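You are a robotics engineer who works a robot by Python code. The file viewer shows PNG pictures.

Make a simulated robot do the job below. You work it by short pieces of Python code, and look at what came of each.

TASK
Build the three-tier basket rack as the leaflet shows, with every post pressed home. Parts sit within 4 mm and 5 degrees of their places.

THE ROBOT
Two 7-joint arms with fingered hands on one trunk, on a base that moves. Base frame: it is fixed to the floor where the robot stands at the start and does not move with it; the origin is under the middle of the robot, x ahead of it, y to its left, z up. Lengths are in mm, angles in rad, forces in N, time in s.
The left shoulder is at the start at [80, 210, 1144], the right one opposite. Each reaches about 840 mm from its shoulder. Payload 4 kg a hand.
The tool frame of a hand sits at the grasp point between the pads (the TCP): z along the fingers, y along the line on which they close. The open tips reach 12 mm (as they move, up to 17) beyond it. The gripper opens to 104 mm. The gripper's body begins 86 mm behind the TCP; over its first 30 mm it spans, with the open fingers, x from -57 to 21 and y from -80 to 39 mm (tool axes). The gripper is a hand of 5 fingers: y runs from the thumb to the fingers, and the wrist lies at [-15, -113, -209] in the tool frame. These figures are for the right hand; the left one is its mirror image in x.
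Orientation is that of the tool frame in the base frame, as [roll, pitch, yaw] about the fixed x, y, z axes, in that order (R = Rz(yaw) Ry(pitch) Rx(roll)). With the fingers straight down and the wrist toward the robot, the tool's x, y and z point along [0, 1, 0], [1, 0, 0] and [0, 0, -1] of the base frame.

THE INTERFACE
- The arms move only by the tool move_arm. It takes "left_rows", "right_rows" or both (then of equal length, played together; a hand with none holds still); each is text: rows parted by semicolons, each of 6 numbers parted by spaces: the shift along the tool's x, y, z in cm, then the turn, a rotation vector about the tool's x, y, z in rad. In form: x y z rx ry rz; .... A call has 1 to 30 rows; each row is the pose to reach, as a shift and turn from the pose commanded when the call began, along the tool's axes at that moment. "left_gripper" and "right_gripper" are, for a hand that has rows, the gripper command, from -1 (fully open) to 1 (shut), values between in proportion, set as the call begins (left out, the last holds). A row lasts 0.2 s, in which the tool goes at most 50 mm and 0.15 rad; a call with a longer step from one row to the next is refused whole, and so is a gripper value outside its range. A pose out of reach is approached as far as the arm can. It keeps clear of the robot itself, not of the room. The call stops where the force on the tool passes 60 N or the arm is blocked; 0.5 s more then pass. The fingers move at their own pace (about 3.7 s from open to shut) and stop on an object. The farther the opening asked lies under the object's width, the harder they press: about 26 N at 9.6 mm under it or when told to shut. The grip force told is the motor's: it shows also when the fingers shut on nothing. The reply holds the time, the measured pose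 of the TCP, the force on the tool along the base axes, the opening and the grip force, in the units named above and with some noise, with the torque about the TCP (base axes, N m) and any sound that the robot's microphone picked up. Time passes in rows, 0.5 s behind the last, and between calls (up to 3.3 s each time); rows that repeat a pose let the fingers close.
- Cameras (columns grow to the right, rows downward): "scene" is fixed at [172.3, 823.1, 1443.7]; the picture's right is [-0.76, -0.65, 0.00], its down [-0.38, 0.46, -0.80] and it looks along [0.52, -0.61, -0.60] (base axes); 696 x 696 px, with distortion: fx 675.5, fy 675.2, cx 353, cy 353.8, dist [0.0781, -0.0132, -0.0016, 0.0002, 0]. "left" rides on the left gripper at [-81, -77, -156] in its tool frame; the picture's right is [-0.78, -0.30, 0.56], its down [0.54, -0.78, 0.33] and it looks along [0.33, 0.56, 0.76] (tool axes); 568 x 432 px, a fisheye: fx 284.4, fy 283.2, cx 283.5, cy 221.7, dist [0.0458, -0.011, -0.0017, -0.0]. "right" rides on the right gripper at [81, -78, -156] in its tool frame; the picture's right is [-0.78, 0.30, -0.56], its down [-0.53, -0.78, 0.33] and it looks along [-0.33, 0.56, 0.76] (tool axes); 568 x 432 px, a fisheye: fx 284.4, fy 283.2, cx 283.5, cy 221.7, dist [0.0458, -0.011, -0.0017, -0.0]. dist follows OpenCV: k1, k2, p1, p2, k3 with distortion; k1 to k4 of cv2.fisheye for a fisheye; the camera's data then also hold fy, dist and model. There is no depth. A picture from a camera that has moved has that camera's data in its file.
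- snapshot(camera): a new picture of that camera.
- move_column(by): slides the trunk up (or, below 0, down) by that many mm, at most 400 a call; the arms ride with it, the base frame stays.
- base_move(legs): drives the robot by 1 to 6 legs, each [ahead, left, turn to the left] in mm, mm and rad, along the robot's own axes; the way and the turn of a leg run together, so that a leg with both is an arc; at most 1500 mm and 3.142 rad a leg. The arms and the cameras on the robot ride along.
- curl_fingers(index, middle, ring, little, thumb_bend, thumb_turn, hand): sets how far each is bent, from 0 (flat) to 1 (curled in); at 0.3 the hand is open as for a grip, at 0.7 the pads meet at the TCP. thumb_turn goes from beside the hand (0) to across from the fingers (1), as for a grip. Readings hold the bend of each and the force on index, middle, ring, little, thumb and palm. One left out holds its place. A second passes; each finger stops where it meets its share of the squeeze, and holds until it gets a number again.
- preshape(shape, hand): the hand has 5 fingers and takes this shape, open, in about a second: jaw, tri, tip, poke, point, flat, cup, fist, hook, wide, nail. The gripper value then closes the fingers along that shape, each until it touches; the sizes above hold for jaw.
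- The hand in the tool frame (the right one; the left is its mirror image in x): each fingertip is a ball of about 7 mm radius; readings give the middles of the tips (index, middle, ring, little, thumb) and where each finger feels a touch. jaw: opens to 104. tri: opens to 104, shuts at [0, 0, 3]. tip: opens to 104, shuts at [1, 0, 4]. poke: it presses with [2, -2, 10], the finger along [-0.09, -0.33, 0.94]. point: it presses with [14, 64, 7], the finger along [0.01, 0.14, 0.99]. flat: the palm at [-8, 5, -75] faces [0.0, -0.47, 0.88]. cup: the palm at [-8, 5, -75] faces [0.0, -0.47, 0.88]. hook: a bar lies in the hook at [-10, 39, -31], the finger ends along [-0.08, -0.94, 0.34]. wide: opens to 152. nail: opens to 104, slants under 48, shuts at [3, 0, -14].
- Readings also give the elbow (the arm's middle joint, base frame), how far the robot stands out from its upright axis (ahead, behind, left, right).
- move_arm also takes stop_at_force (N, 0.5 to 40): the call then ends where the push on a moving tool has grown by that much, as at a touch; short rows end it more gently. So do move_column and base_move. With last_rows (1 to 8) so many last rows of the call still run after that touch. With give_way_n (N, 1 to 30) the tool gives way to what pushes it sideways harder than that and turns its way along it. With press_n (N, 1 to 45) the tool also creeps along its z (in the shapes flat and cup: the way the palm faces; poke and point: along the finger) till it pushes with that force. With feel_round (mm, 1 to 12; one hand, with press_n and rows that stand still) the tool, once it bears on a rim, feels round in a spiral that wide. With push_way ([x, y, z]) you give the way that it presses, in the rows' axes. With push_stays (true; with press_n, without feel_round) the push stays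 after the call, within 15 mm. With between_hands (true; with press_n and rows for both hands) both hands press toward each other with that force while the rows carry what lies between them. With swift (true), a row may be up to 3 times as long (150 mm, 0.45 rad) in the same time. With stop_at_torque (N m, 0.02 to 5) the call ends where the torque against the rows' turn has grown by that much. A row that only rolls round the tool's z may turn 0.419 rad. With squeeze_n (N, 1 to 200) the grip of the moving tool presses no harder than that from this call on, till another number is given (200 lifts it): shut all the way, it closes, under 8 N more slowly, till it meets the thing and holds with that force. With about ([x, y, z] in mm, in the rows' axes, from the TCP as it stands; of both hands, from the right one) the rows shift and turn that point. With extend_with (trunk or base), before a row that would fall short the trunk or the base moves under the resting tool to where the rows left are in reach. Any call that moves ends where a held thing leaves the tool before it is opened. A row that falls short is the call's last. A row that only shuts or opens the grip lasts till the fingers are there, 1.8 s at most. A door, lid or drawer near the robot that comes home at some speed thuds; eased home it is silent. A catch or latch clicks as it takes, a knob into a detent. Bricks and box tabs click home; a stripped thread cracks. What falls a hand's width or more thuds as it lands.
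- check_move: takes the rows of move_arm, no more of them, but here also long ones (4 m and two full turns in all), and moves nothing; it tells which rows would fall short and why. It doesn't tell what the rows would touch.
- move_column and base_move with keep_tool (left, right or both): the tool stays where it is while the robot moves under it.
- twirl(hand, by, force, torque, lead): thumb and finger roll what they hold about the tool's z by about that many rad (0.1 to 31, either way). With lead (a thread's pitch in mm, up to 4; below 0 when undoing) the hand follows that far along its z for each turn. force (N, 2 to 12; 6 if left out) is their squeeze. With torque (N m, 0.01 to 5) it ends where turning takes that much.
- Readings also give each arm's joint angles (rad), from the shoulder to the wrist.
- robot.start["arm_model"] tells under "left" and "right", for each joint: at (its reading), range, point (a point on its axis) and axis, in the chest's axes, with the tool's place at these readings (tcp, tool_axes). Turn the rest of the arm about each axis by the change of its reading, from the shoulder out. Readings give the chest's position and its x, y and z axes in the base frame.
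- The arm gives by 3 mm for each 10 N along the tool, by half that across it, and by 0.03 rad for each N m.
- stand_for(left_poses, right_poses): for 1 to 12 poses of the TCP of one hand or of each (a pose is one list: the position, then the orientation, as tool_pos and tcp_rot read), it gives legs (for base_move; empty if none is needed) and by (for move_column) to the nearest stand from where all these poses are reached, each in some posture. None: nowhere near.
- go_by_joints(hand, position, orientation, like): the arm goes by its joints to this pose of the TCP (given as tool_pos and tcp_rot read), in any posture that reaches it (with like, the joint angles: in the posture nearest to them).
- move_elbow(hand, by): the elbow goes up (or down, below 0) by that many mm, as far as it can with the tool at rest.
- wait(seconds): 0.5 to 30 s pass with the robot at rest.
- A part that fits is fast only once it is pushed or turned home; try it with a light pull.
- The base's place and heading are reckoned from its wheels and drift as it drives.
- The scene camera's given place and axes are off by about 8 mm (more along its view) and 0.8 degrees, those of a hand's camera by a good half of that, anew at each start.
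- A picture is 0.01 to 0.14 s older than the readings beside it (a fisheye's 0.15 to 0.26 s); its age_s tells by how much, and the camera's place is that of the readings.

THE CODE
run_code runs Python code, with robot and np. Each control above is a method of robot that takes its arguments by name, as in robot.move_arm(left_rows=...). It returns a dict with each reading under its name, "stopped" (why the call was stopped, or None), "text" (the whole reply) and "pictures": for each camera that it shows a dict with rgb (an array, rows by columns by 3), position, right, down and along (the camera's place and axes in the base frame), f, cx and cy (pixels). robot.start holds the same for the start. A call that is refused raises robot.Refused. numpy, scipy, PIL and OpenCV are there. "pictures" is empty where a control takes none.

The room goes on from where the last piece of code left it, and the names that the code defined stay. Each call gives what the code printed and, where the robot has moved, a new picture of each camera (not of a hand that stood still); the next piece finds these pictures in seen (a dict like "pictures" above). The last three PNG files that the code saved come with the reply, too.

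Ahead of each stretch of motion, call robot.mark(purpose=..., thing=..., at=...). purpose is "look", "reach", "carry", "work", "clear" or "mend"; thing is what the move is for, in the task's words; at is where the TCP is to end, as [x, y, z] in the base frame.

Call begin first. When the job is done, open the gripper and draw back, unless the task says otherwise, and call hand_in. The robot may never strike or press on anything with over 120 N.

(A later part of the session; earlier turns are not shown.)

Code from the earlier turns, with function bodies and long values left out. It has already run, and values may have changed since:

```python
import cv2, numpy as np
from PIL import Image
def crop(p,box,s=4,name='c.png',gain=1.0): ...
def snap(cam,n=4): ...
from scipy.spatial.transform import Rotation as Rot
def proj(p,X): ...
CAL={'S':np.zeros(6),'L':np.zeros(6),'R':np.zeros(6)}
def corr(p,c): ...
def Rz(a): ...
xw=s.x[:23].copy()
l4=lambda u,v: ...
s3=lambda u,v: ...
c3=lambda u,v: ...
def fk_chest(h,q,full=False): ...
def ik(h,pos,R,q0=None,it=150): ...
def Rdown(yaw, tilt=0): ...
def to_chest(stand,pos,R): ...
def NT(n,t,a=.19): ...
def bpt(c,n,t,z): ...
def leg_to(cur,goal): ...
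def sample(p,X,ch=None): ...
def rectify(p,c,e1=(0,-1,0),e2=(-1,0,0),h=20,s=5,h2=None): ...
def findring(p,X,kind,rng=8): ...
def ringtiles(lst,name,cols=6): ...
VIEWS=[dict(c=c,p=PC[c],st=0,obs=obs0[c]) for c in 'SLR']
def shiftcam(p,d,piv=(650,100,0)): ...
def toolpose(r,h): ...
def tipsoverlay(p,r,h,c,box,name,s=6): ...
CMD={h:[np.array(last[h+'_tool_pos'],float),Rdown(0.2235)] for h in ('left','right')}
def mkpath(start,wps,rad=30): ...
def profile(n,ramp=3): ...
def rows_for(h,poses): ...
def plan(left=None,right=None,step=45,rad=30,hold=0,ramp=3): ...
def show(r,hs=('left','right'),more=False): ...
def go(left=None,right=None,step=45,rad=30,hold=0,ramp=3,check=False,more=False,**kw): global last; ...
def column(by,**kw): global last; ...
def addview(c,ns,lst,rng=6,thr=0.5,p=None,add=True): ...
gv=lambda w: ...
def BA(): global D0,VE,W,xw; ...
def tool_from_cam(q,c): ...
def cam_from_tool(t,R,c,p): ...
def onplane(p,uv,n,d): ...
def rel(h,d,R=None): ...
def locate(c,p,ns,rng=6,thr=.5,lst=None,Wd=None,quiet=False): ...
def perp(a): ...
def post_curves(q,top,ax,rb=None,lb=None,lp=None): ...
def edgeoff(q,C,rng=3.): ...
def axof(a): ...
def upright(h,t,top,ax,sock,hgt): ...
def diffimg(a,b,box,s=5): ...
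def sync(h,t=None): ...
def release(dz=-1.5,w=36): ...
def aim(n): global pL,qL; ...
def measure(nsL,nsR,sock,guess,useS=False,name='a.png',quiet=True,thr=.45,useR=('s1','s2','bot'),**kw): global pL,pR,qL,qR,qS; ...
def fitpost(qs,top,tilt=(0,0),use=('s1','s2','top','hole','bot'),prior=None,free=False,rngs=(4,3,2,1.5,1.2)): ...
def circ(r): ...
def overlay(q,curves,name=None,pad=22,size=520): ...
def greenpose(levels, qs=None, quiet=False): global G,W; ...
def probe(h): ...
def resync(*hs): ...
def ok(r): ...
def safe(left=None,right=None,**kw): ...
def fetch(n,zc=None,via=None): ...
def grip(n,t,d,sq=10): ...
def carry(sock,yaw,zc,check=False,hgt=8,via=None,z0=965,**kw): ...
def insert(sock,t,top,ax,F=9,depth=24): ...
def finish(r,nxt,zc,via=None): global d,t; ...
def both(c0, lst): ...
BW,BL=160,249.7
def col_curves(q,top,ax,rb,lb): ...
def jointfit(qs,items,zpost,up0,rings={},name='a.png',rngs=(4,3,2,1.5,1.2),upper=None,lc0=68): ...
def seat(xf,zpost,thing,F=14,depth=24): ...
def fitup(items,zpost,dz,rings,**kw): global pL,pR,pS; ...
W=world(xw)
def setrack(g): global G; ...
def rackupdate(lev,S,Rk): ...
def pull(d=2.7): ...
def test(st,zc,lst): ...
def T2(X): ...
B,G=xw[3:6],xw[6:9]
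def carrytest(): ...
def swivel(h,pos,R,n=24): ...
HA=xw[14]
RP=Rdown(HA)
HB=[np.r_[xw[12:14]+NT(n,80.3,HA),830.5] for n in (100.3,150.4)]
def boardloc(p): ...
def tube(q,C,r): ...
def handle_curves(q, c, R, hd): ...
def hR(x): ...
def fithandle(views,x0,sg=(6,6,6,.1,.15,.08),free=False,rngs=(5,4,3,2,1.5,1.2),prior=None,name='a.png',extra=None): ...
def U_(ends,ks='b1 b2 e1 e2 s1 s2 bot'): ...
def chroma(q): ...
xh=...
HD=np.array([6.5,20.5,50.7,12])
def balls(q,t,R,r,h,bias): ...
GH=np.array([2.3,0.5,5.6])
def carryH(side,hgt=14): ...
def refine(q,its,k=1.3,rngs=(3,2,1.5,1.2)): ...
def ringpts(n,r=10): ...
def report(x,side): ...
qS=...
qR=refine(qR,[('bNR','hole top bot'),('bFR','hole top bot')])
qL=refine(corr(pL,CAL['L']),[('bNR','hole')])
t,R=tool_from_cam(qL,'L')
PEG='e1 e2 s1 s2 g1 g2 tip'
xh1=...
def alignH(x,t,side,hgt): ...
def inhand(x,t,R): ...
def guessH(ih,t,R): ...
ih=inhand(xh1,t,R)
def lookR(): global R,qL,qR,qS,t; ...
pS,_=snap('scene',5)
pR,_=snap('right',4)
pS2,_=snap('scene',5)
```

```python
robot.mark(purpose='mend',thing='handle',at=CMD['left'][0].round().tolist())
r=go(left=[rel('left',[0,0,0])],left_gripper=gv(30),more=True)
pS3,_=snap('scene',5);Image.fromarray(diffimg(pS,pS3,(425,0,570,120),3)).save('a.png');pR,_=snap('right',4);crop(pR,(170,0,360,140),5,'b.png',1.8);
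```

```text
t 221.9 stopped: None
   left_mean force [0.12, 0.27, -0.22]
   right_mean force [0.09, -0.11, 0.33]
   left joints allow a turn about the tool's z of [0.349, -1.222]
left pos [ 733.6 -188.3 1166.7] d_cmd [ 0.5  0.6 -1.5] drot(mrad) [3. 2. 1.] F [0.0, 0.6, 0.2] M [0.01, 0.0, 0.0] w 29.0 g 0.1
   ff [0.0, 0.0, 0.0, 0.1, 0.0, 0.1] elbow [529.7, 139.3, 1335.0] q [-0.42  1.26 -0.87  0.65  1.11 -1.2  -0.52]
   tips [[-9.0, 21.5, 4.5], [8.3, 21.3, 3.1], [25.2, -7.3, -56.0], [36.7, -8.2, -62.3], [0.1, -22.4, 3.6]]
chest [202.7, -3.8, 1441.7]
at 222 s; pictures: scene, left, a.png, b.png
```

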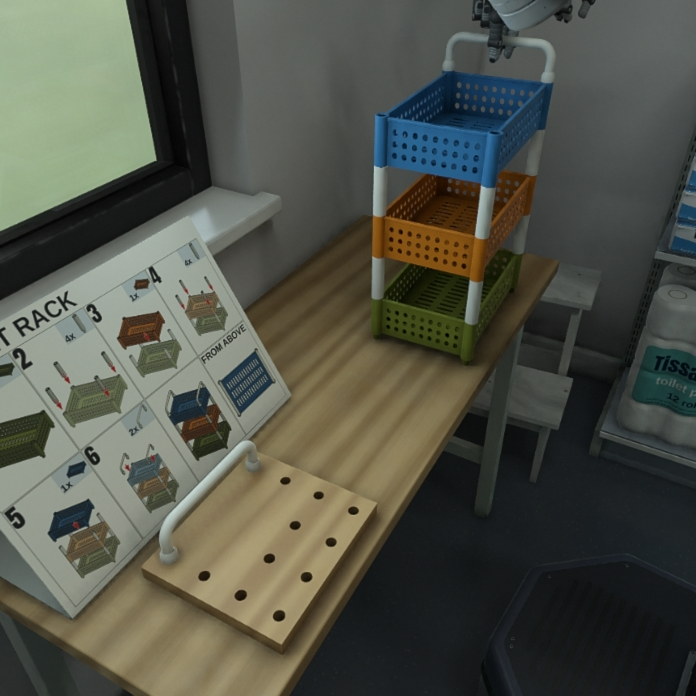

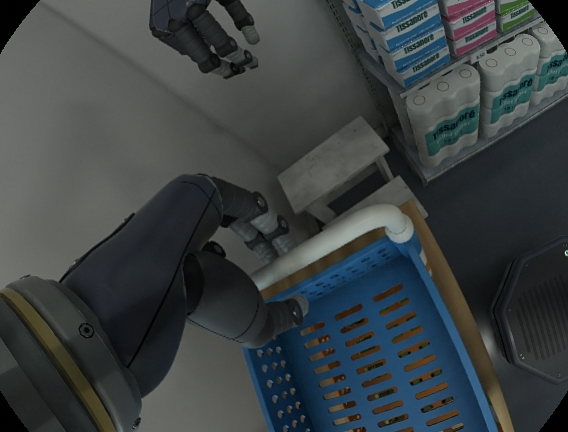

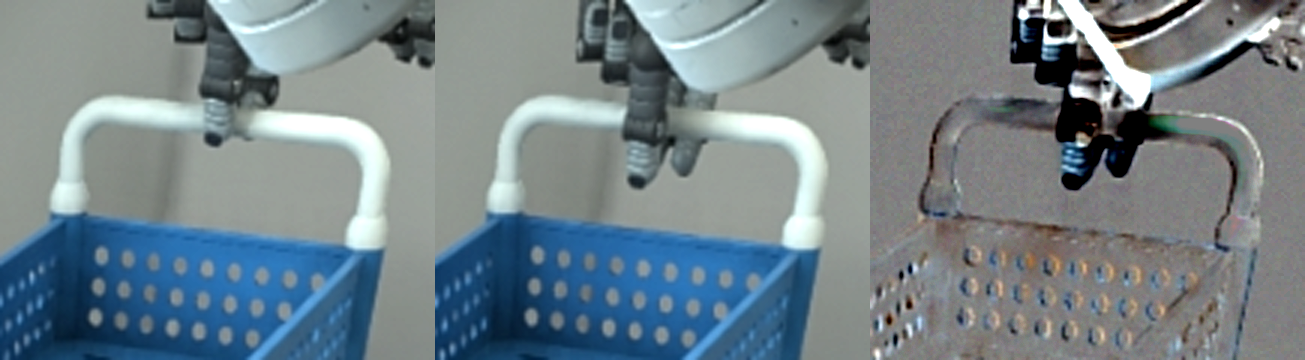

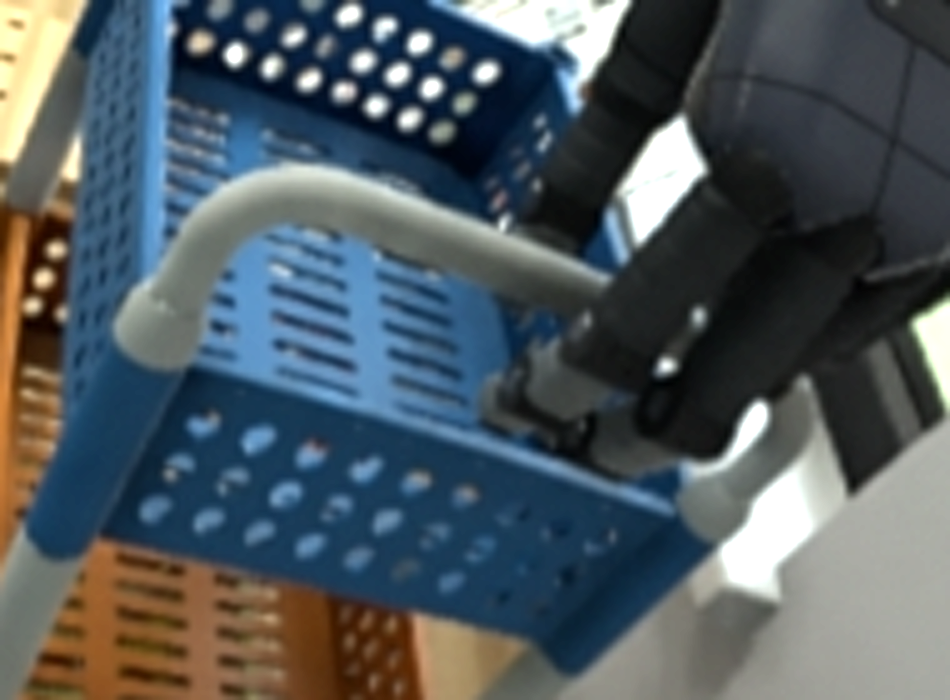

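```python
resync('left');sh=np.r_[NT(-26,0,G[2]),0]
robot.mark(purpose='work',thing='handle',at=(CMD['left'][0]+sh-[0,0,4]).round().tolist())
r=safe(left=[rel('left',sh+[0,0,1])],step=15,ramp=2)
r=go(left=[rel('left',[0,0,-22])],step=4,ramp=1,stop_at_force=27,more=True);resync('left');print(CMD['left'][0])
pS4,_=snap('scene',5);Image.fromarray(diffimg(pS3,pS4,(425,0,570,120),3)).save('a.png')
```

```text
t 222.8 stopped: None
   left joints allow a turn about the tool's z of [0.524, -1.047]
left pos [ 708.4 -192.3 1168.3] d_cmd [ 0.8  2.6 -0.8] drot(mrad) [3. 2. 1.] F [-0.2, -0.2, 0.3] M [0.01, -0.02, 0.02] w 29.8 g 0.0
   ff [0.0, 0.0, 0.0, 0.0, 0.1, 0.0] elbow [527.3, 148.8, 1321.7] q [-0.4   1.21 -0.9   0.8   1.06 -1.22 -0.42]
chest [202.3, -3.8, 1441.7]
t 224.7 stopped: None
   left_touch [None, None, [26.4, -1.2, -33.7], None, None]
   left joints allow a turn about the tool's z of [0.524, -1.222]
left pos [ 708.5 -195.7 1156.2] d_cmd [ 0.9 -0.8  9.1] drot(mrad) [ -7. -15.   2.] F [1.4, 0.2, 15.4] M [0.08, -0.32, -0.03] w 30.0 g 0.1
   ff [0.0, 0.0, 15.3, 0.0, 0.0, 0.0] elbow [523.3, 143.1, 1317.8] q [-0.41  1.18 -0.9   0.78  1.05 -1.18 -0.43]
   tips [[-9.0, 21.5, 4.5], [8.3, 21.3, 3.1], [24.9, -7.8, -59.5], [36.7, -8.2, -62.3], [0.1, -22.4, 3.6]]
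chest [201.5, -3.2, 1440.6]
[ 707.72 -194.98 1146.95]
at 225 s; pictures: scene, left, a.png
```

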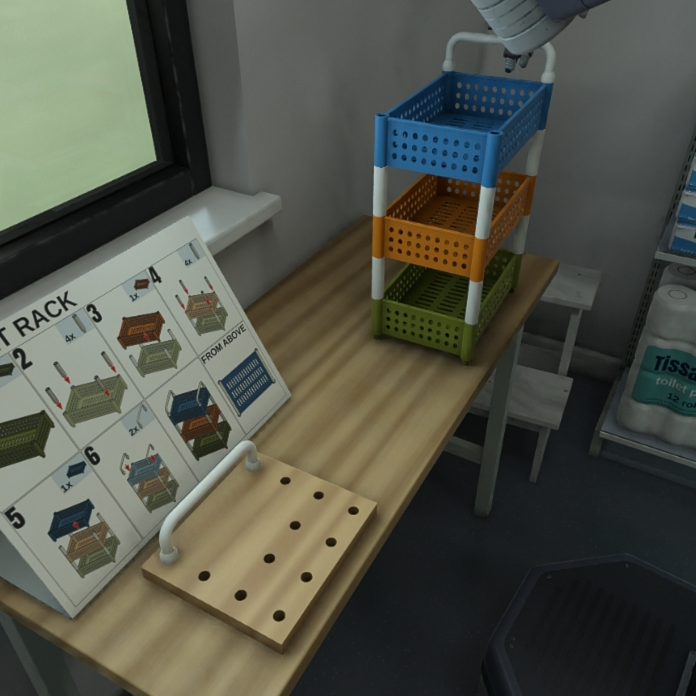

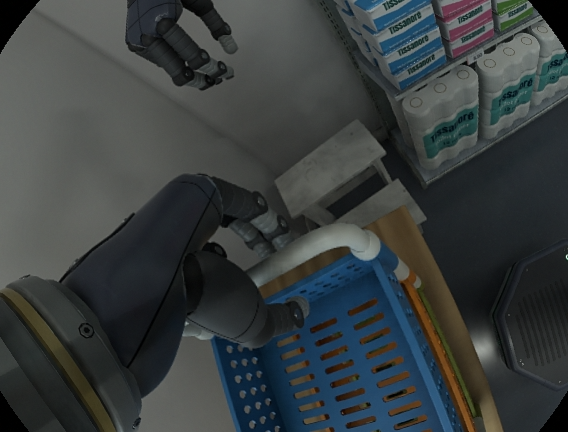

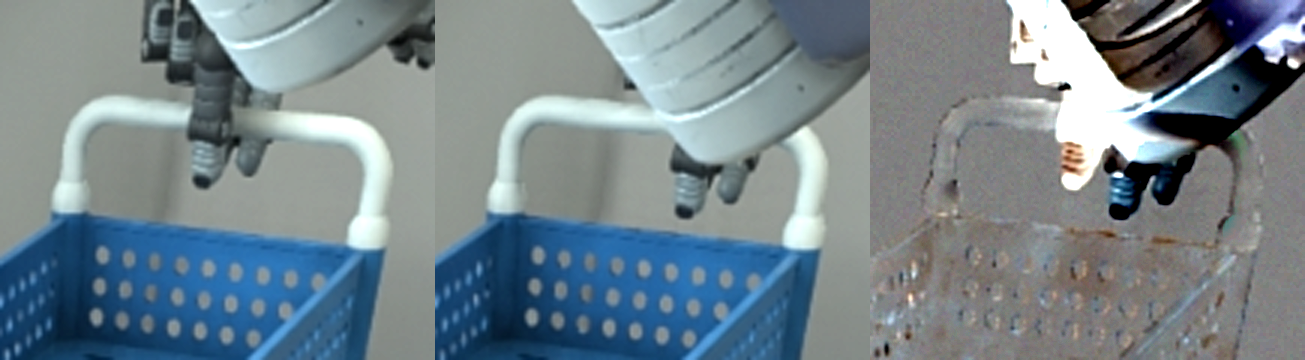

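```python
r=go(left=[rel('left',[0,0,-12])],step=3,ramp=1,stop_at_force=15,more=True);resync('left');print(CMD['left'][0])
pS4,_=snap('scene',5);Image.fromarray(diffimg(pS3,pS4,(425,0,570,120),3)).save('a.png')
```

```text
t 226.2 stopped: None
   left_touch [None, None, [26.5, -4.3, -34.7], None, None]
   left joints allow a turn about the tool's z of [0.524, -1.571]
left pos [ 709.8 -199.4 1154.5] d_cmd [ 2.1 -4.4 19.6] drot(mrad) [ -9. -34.  -2.] F [0.1, -1.2, 30.8] M [0.25, -0.7, -0.03] w 30.0 g 0.0
   ff [0.0, 0.0, 29.0, 0.0, 0.0, 0.0] elbow [522.3, 145.2, 1317.4] q [-0.42  1.18 -0.89  0.77  1.04 -1.16 -0.44]
   tips [[-9.0, 21.5, 4.5], [8.3, 21.3, 3.1], [24.9, -7.8, -59.5], [36.7, -8.2, -62.3], [0.1, -22.4, 3.6]]
chest [198.2, -1.9, 1441.5]
[ 707.72 -194.98 1134.95]
at 226 s; pictures: scene, a.png
```

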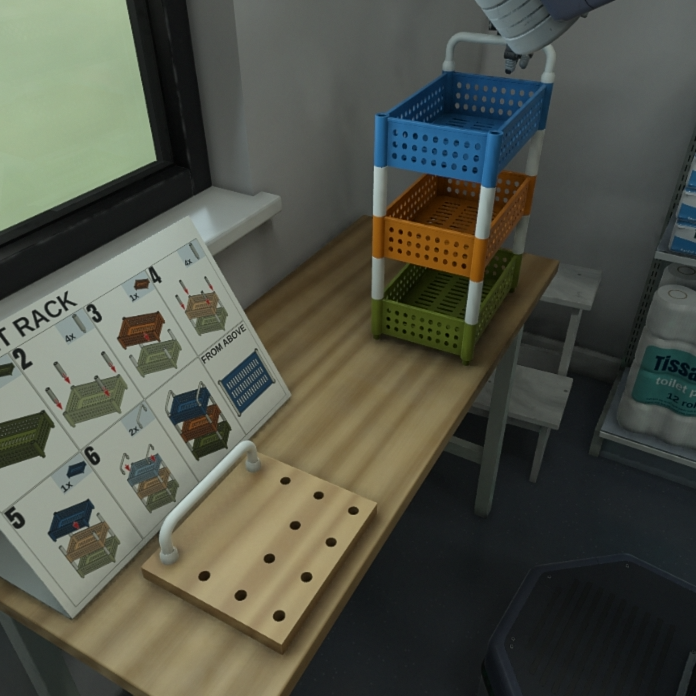

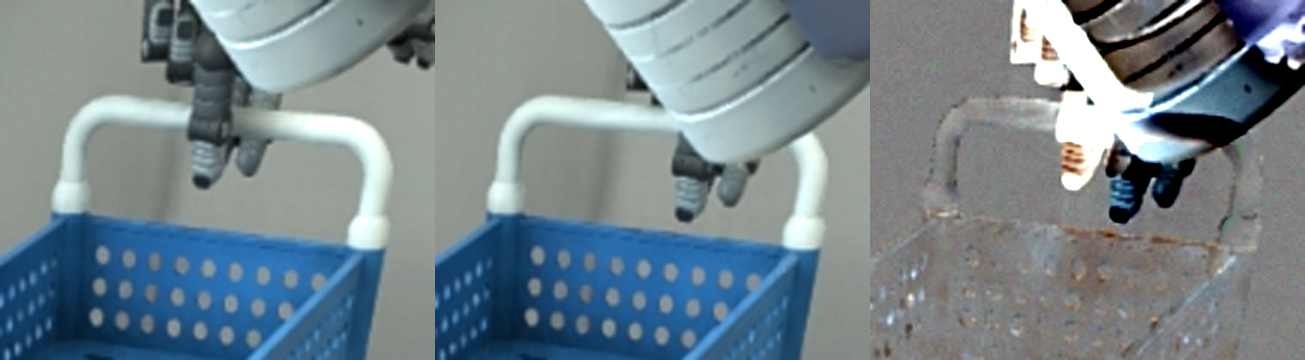

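```python
resync('left');p=CMD['left'][0];H2=HB[1]+(xh[:3]-HB[0]);h=H2-RP@GH+[0,0,24]
robot.mark(purpose='reach',thing='handle',at=(h-[0,0,24]).round().tolist())
r=safe(left=[([p[0],p[1],1245],CMD['left'][1]),([670,200,1190],Rdown(-.7)),([h[0],h[1],910],RP),(h,RP)],rad=30,ramp=4,left_gripper=gv(29))
pL,_=snap('left',3);qL=boardloc(pL);t,R=tool_from_cam(qL,'L')
xh2=fithandle([(chroma(qL),U_('-','b1 b2 e1 e2 s1 s2 bot')),(chroma(dict(VIEWS[0]['q'],rgb=pS4['rgb'])),U_('+-','s1 s2 bot')),(VIEWS[0]['q'],U_('+-','b1 b2'))],np.r_[H2,0,0,HA],sg=(1,1,.2,.005,.01,.005),rngs=(3,2,1.5,1.2))
print(xh2[:3]-H2,xh2[3:6]*1e3,'move',xh2[:3]-R@GH-t)
```

```text
t 231.9 stopped: None
   left joints allow a turn about the tool's z of [0.524, -1.745]
left pos [659.4 506.6 859.1] d_cmd [-0.4  1.2  1.1] drot(mrad) [ 1. -0.  2.] F [0.4, 0.9, 0.4] M [-0.05, 0.0, 0.0] w 29.9 g 0.1
   ff [0.0, 0.1, 0.0, 0.0, 0.1, 0.1] elbow [307.8, 343.8, 1175.7] q [ 1.02  0.52 -0.72  0.72  0.82 -0.59 -0.72]
chest [202.3, 0.0, 1440.8]
5 [ 0.6 -0.3  1.4  2.4  1.1 -0.1] [-0.1  0.1 -0.  -0.   0.   0.   0.  -0.1  0.1 -0.1]
[ 0.23 -0.06 -0.07] [ -2.78  -6.82 195.28] move [  0.53  -1.91 -23.94]
at 232 s; pictures: scene, left, a.png
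```

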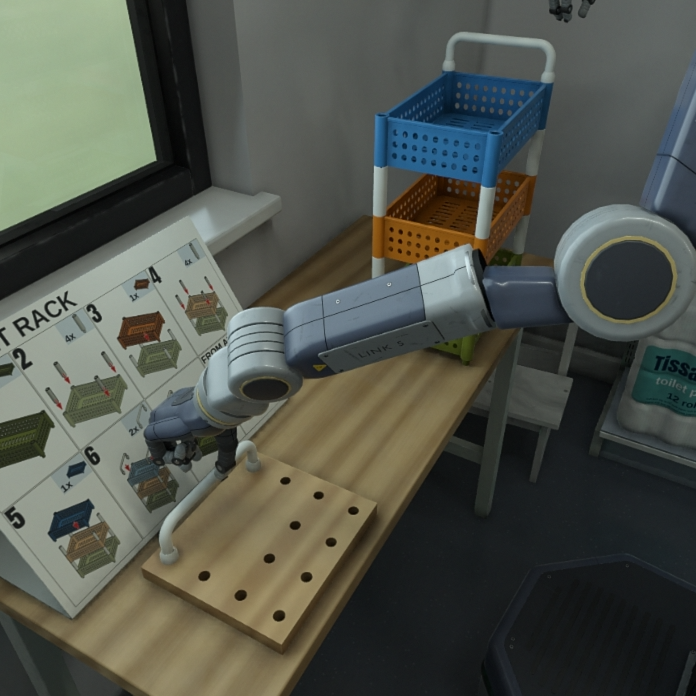

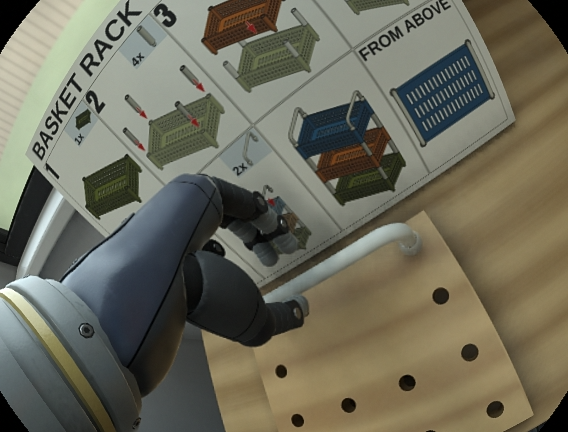

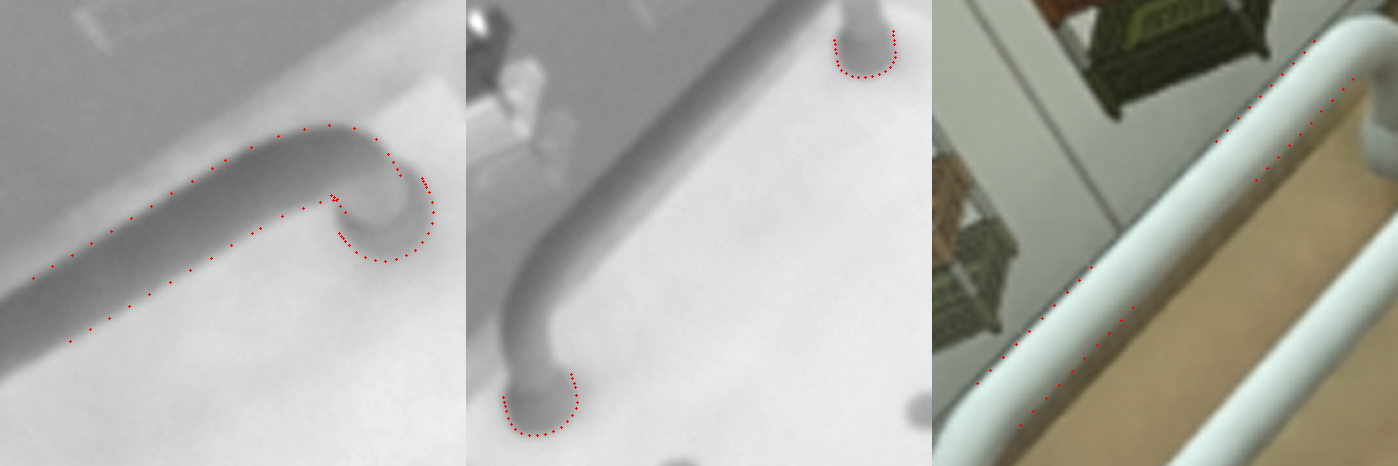

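```python
GH=np.array([2.3,-0.7,5.8]);d=xh2[:3]-R@GH-t;resync('left')
r=safe(left=[rel('left',[d[0],d[1],-8]),rel('left',d)],step=15,ramp=2)
r=go(left=[rel('left',[0,0,0])],left_gripper=1,squeeze_n=10,more=True)
pSfree,_=snap('scene',6)
qSf=refine(dict(VIEWS[0]['q'],rgb=pSfree['rgb']),[('bFL','top s1 s2 bot hole'),('bNL','bot hole')],k=.8)
assert 5<r['left_width']<14
r=carryH(1)
pL,_=snap('left',3);pS,_=snap('scene',5);pR,_=snap('right',4);crop(pL,(200,180,460,380),4,'a.png',1.3);crop(pR,(170,0,360,100),6,'b.png',1.6);crop(pS,(350,20,560,200),4,'c.png',1.3);
```

```text
t 233.3 stopped: None
   left joints allow a turn about the tool's z of [0.349, 0.0]
left pos [660.1 504.3 834. ] d_cmd [-1.4  0.4 -0.4] drot(mrad) [ 0. -1.  2.] F [1.0, 0.3, -0.2] M [0.0, -0.01, 0.02] w 29.9 g 0.1
   ff [0.0, 0.0, 0.0, 0.0, 0.0, 0.1] elbow [321.6, 344.2, 1176.8] q [ 0.95  0.55 -0.7   0.58  0.93 -0.51 -0.82]
chest [202.5, 0.1, 1440.8]
t 235.2 stopped: None
   left_mean force [-0.05, 0.15, 0.15]
   left_touch [[-9.5, 5.3, 4.2], [8.9, 5.1, 5.0], None, None, [-0.1, -8.1, 3.7]]
   right_mean force [-0.12, -0.05, -0.08]
   left joints allow a turn about the tool's z of [0.349, 0.0]
left pos [660.  504.4 834.4] d_cmd [-1.5  0.5 -0. ] drot(mrad) [ 1. -0.  2.] F [-0.3, 0.4, 0.5] M [0.04, 0.04, -0.02] w 7.3 g 10.2
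   ff [3.6, 5.5, 0.0, 0.0, 9.2, 0.0] elbow [319.5, 345.8, 1176.4] q [ 0.95  0.55 -0.7   0.58  0.93 -0.51 -0.82]
   tips [[-8.8, 10.1, 3.9], [9.7, 9.9, 4.1], [25.5, -7.0, -59.7], [36.1, -8.1, -66.3], [0.1, -12.8, 3.1]]
chest [202.2, -0.1, 1440.8]
refine [ 0.1  0.4  0.1 -2.1  0.5 -0.1]
t 240.2 stopped: None
   left_touch [[-8.7, 4.7, 3.6], [7.7, 4.5, 5.2], None, None, [0.2, -8.4, 3.9]]
   left joints allow a turn about the tool's z of [2.443, -3.491]
left pos [ 672.    55.4 1216.3] d_cmd [-0.6  0.4  1.2] drot(mrad) [-3. -1.  4.] F [0.1, -0.5, 0.8] M [-0.01, 0.0, 0.01] w 7.2 g 10.3
   ff [3.8, 5.3, 0.1, 0.1, 9.0, 0.1] elbow [467.2, 338.1, 1265.2] q [ 0.38  0.98 -0.91  1.56  1.23 -1.56 -0.56]
   tips [[-8.8, 10.1, 3.9], [7.7, 8.7, 4.1], [25.0, -5.3, -66.0], [37.4, -4.7, -70.6], [0.1, -12.8, 3.1]]
chest [203.7, -2.2, 1442.5]
at 240 s; pictures: scene, left, a.png, b.png, c.png
```

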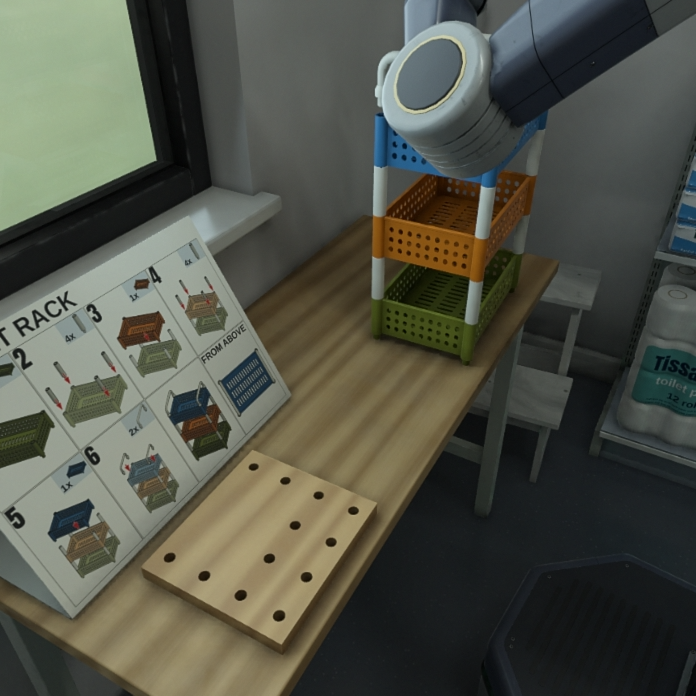

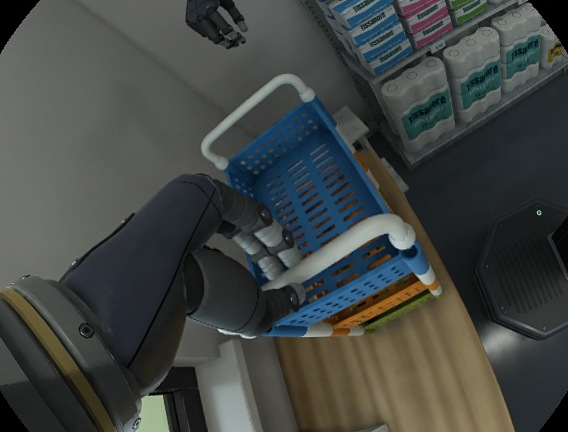

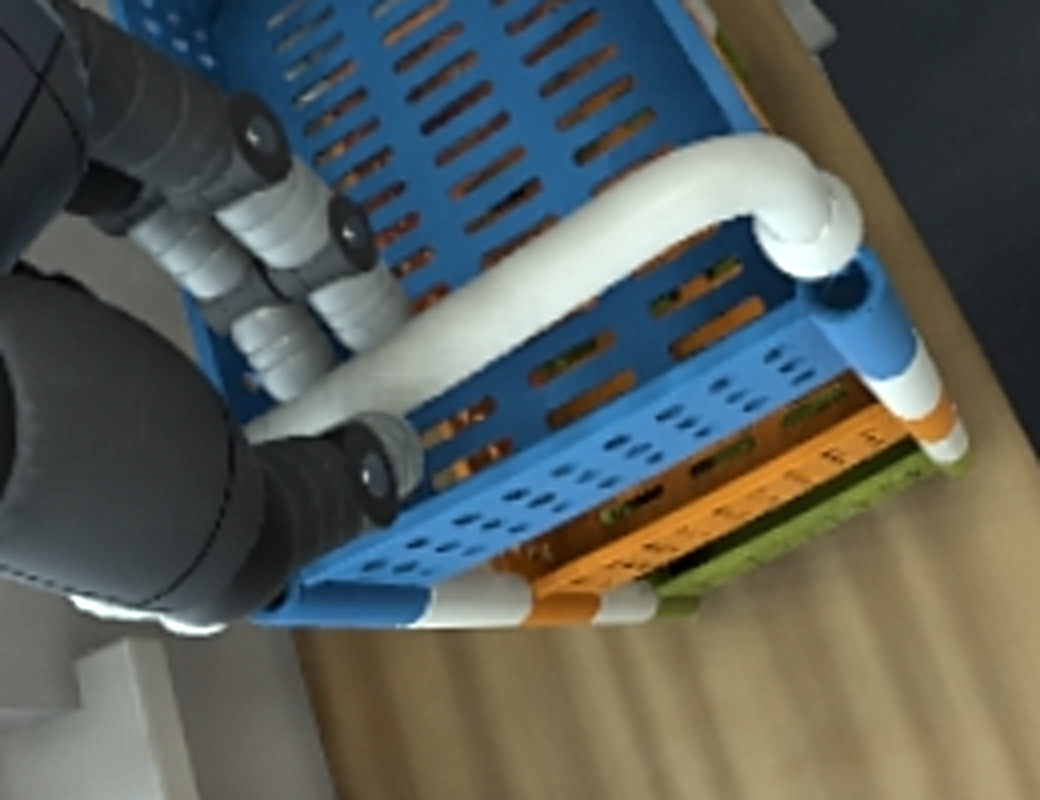

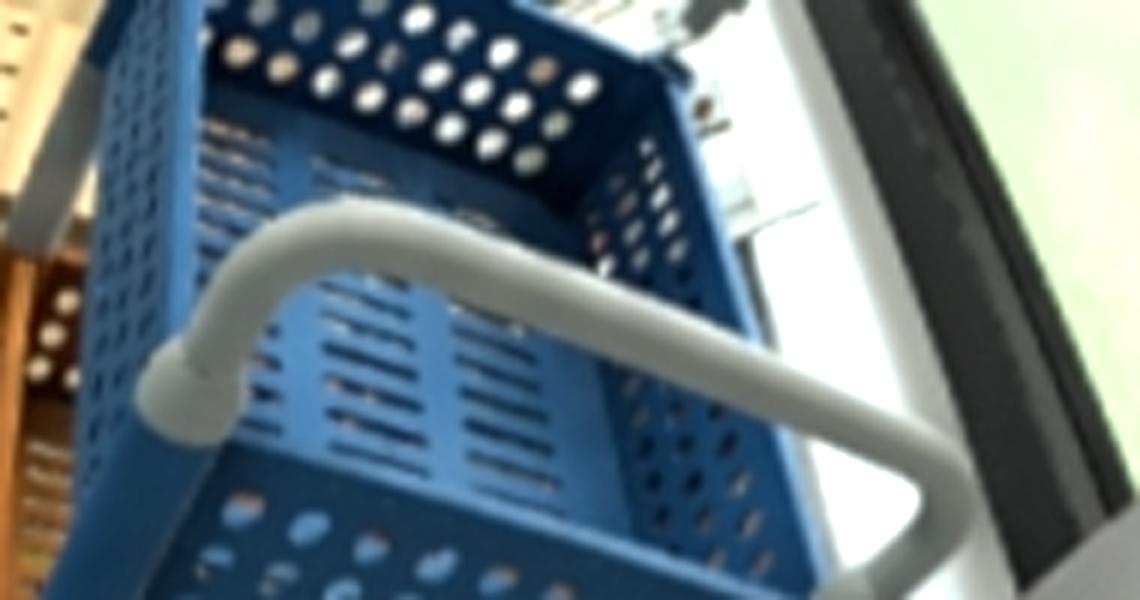

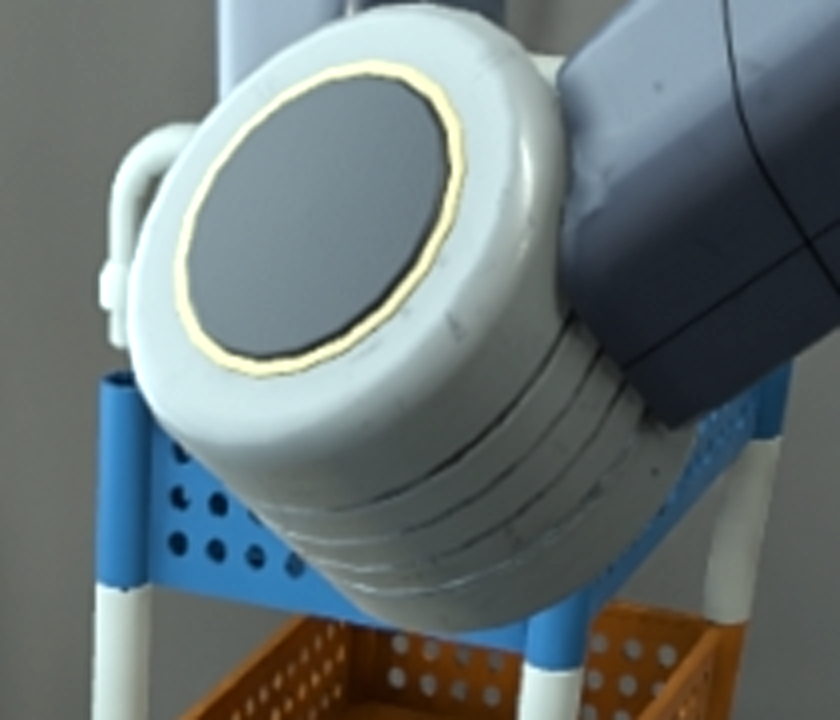

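```python
def pick(q,x,pairs,axis,sign):
    C=handle_curves(q,x[:3],hR(x),HD);return [max(pr,key=lambda k:sign*proj(q,C[k])[:,axis].mean()) for pr in pairs]
def lookL(ih,new=True):
    global t,R,qL,qS,qR,pL,pS,pR
    if new: pL,_=snap('left',3);pS,_=snap('scene',5);pR,_=snap('right',4)
    qL=refine(corr(pL,CAL['L']),[('bNL','hole bot s1 s2'),('bFL','bot'),('oNL','bot'),('oFL','bot')]);t,R=tool_from_cam(qL,'L')
    qS=dict(qSf,rgb=pS['rgb']);qR=dict(qR,rgb=pR['rgb'])
    for q in (qR,qS): q.pop('spl',None)
    x0=guessH(ih,t,R)
    uS=pick(qS,x0,[('e1+','e2+'),('s1+','s2+'),('g1+','g2+')],0,-1)+['tip+'];uL=U_('-')+pick(qL,x0,[('s1+','s2+')],1,1)
    x=fithandle([(qL,uL),(qS,uS),(qR,['g1+','g2+','tip+'])],x0,sg=(2,1.5,1.5,.05,.1,.05),extra=[ringpts('bNL'),ringpts('bFL')],rngs=(4,3,2,1.5,1.2));report(x,1);print('in tool',R.T@(x[:3]-t));return x
xh3=lookL((np.array([1.8,-.5,6.5]),ih[1]),False)
overlay(qL,[v for k,v in handle_curves(qL,xh3[:3],hR(xh3),HD).items() if k in U_('+-')]+[ringpts('bNL'),ringpts('bFL'),ringpts('bNL',6.3)-[0,0,1.8]],'b.png',pad=8,size=1000);
```

```text
refine [ 0.4 -0.8  0.3 -1.7  1.1 -2.8]
FL peg tip - socket [-2.33  2.65 11.43]
NL peg tip - socket [-0.69 -3.46 12.9 ]
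tilts mrad [ -9.18 -15.68] dyaw 39.6
in tool [ 2.77 -1.33  8.53]
at 240 s; pictures: a.png, b.png
```

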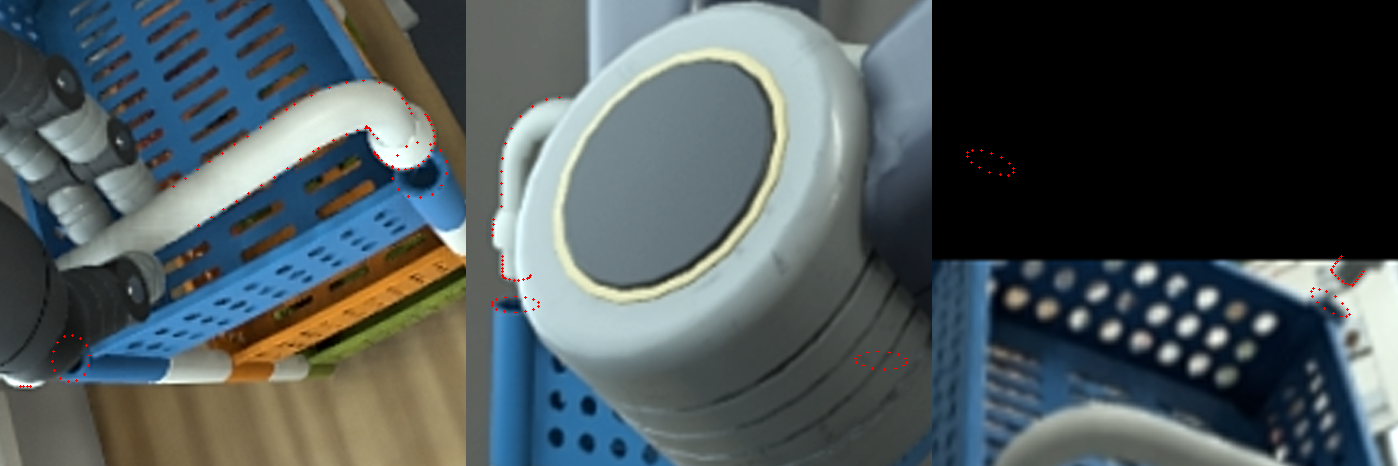

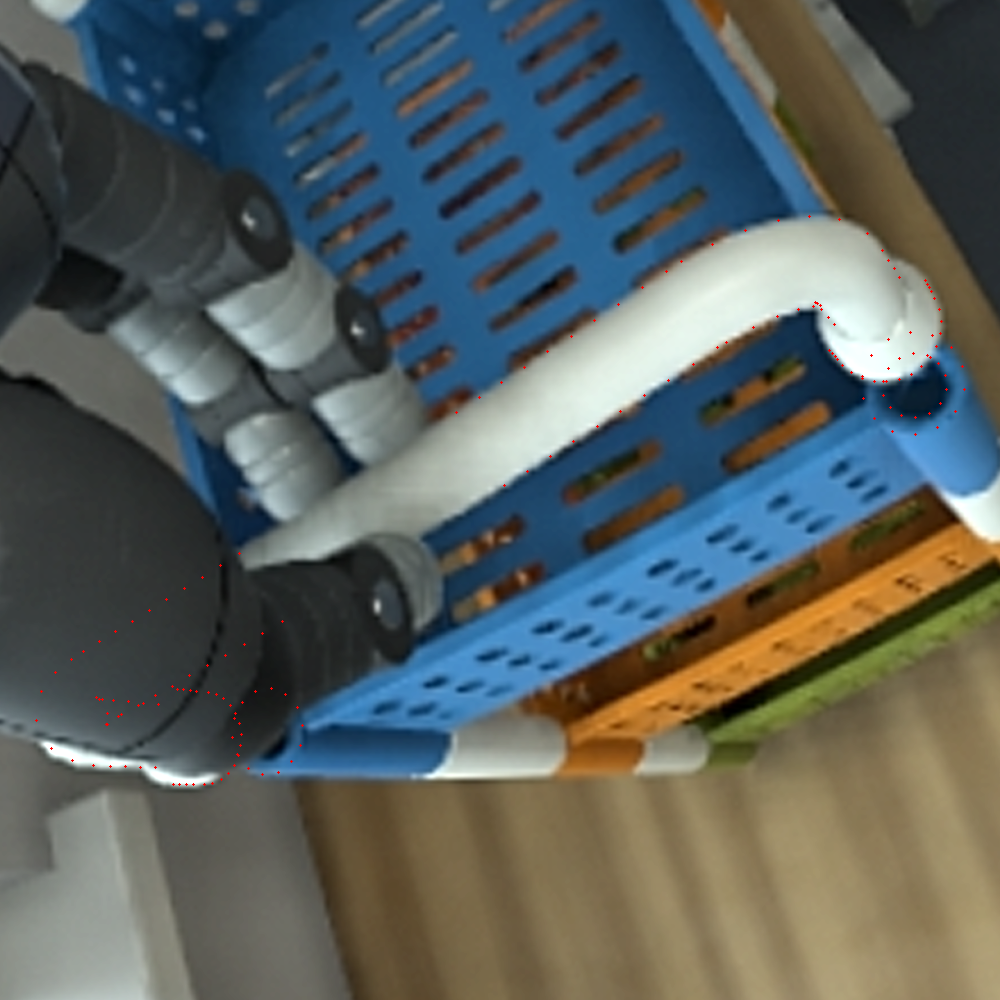

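```python
ih=inhand(xh3,t,R);resync('left')
r=safe(left=[alignH(xh3,t,1,4)],step=15,ramp=2)
xh4=lookL(ih)
Rh=hR(xh4);errs=np.array([xh4[:3]+Rh@[0,sg*80,-HD[2]-14]-W[k] for sg,k in ((1,'bFL'),(-1,'bNL'))]);e=errs.mean(0)
if np.abs(errs[:,:2]-e[:2]).max()<1.0 and np.abs(e[:2]).max()<2.5:
    resync('left');robot.mark(purpose='work',thing='handle',at=(CMD['left'][0]-[0,0,18]).round().tolist())
    r=go(left=[rel('left',[-e[0],-e[1],-1.5]),rel('left',[-e[0],-e[1],-e[2]-20])],step=4,ramp=1,rad=1,stop_at_force=9,more=True);resync('left');print(CMD['left'][0])
    pS,_=snap('scene',5);pL,_=snap('left',3);crop(pL,(200,180,460,380),4,'b.png',1.3);crop(pS,(350,40,530,200),4,'c.png',1.3);
```

```text
t 240.8 stopped: None
   left_touch [[-9.5, 4.9, 3.7], [7.6, 4.1, 5.3], None, None, [0.2, -8.0, 3.6]]
   left joints allow a turn about the tool's z of [2.269, -1.745]
left pos [ 674.1   54.2 1208. ] d_cmd [ 0.4 -0.7  0.1] drot(mrad) [ 3.  2. -2.] F [0.2, 0.3, 0.1] M [0.0, 0.01, 0.0] w 7.2 g 10.3
   ff [3.8, 5.4, 0.0, 0.0, 9.2, 0.0] elbow [466.3, 334.5, 1264.8] q [ 0.37  0.98 -0.92  1.53  1.24 -1.56 -0.61]
chest [203.9, -2.4, 1442.5]
refine [ 1.  -0.6  0.1  2.1  1.9 -3.8]
FL peg tip - socket [-0.52 -0.59  2.78]
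NL peg tip - socket [-0.84  0.79  4.6 ]
tilts mrad [-11.4   1.8] dyaw -8.9
in tool [ 3.08 -1.64  8.19]
t 242.5 stopped: None
   left_touch [[-9.6, 5.1, 4.4], [7.4, 3.9, 3.5], None, None, [0.2, -7.8, 4.0]]
   left joints allow a turn about the tool's z of [2.443, -3.491]
left pos [ 674.1   53.  1186.8] d_cmd [-0.2 -1.9  2.5] drot(mrad) [-0. -1.  0.] F [-0.1, -0.5, 6.8] M [0.0, 0.05, 0.02] w 7.3 g 10.1
   ff [4.5, 6.5, 0.1, 0.1, 10.7, 0.0] elbow [460.7, 332.0, 1254.7] q [ 0.37  0.94 -0.94  1.52  1.21 -1.53 -0.64]
   tips [[-8.8, 10.1, 3.9], [7.7, 8.7, 4.1], [25.0, -5.3, -66.0], [37.4, -4.7, -70.6], [-0.7, -13.5, 3.1]]
chest [200.6, -2.2, 1440.8]
[ 674.42   54.67 1184.6 ]
at 243 s; pictures: scene, left, a.png, b.png, c.png
```

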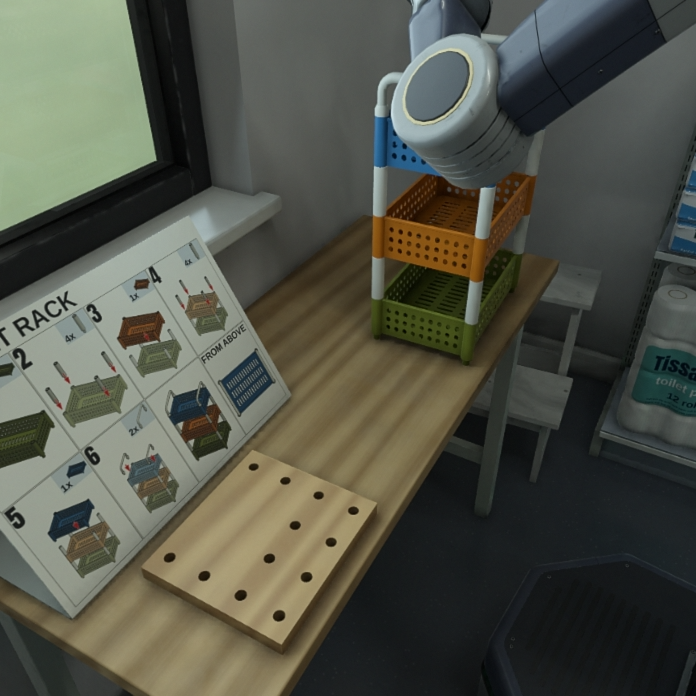

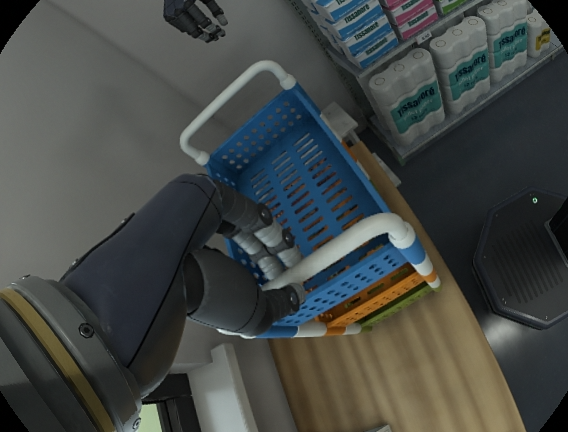

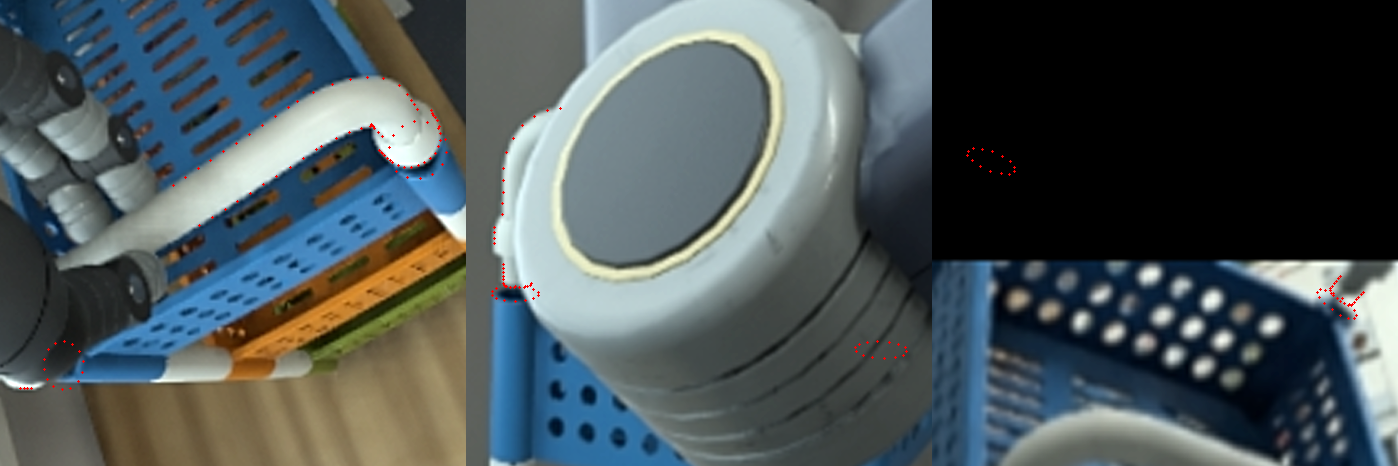

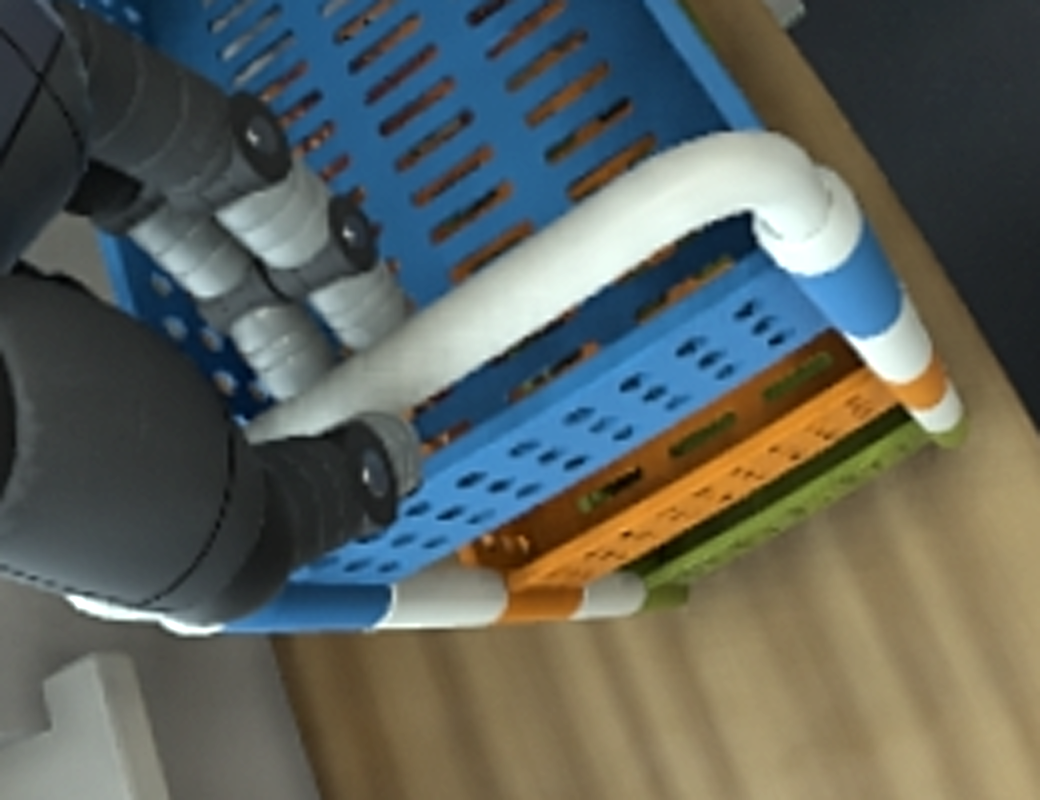

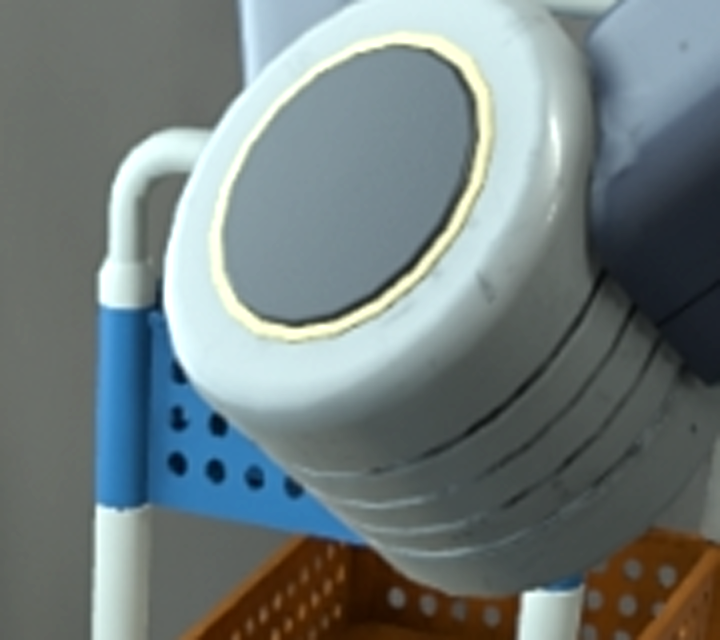

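```python
robot.mark(purpose='clear',thing='handle',at=[560,330,1280])
r=go(left=[rel('left',[0,0,2.5])],left_gripper=gv(34),hold=2)
assert r['left_width']>22
resync('left');p=CMD['left'][0]
r=safe(left=[([p[0],p[1],1255],CMD['left'][1]),([560,330,1280],Rdown(-.9))],right=[rel('right',[-40,-25,20])],rad=30,left_gripper=-1,right_gripper=-1)
pS,_=snap('scene',8);pL,_=snap('left',4);pR,_=snap('right',4)
crop(pS,(355,20,575,375),3.6,'a.png',1.4);crop(pR,(110,0,400,230),4,'b.png',1.7);crop(pL,(190,80,460,330),4,'c.png',1.3);
```

```text
t 243.7 stopped: None
   left_mean force [-0.04, -0.26, 0.68]
   right_mean force [-0.04, 0.32, -0.23]
   left joints allow a turn about the tool's z of [2.443, -1.745]
left pos [ 673.7   54.2 1186. ] d_cmd [-0.7 -0.5 -1.1] drot(mrad) [ 1.  3. -1.] F [0.6, -0.1, -0.1] M [-0.01, 0.0, 0.02] w 31.7 g 0.1
   ff [0.0, 0.1, 0.0, 0.0, 0.0, 0.0] elbow [457.6, 334.3, 1256.4] q [ 0.38  0.94 -0.94  1.52  1.2  -1.53 -0.64]
chest [203.5, -2.0, 1442.3]
t 246.9 stopped: None
   left joints allow a turn about the tool's z of [1.745, -2.094]
   right joints allow a turn about the tool's z of [4.887, -1.047]
left pos [ 563.3  331.5 1279.1] d_cmd [ 3.3  1.5 -0.9] drot(mrad) [-2.  1.  2.] F [0.0, 0.1, 0.2] M [0.01, -0.02, 0.0] w 103.7 g 0.1
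   ff [0.0, 0.0, 0.0, 0.0, 0.0, 0.1] elbow [273.0, 477.3, 1292.6] q [ 1.35  1.1  -0.95  1.86  1.64 -1.73 -0.58]
right pos [ 694.3 -454.3 1204.9] d_cmd [ 0.3 -0.3 -0.1] drot(mrad) [-2.  2. -1.] F [0.4, 0.4, -0.4] M [0.02, -0.01, 0.01] w 101.2 g 0.0
   ff [0.0, 0.1, 0.0, 0.1, 0.0, 0.0] elbow [585.4, -280.2, 1464.1] q [ 0.42  1.63  1.8   0.91 -1.35 -1.93 -2.43]
chest [200.5, -0.5, 1441.3]
at 247 s; pictures: scene, right, left, a.png, b.png, c.png
```

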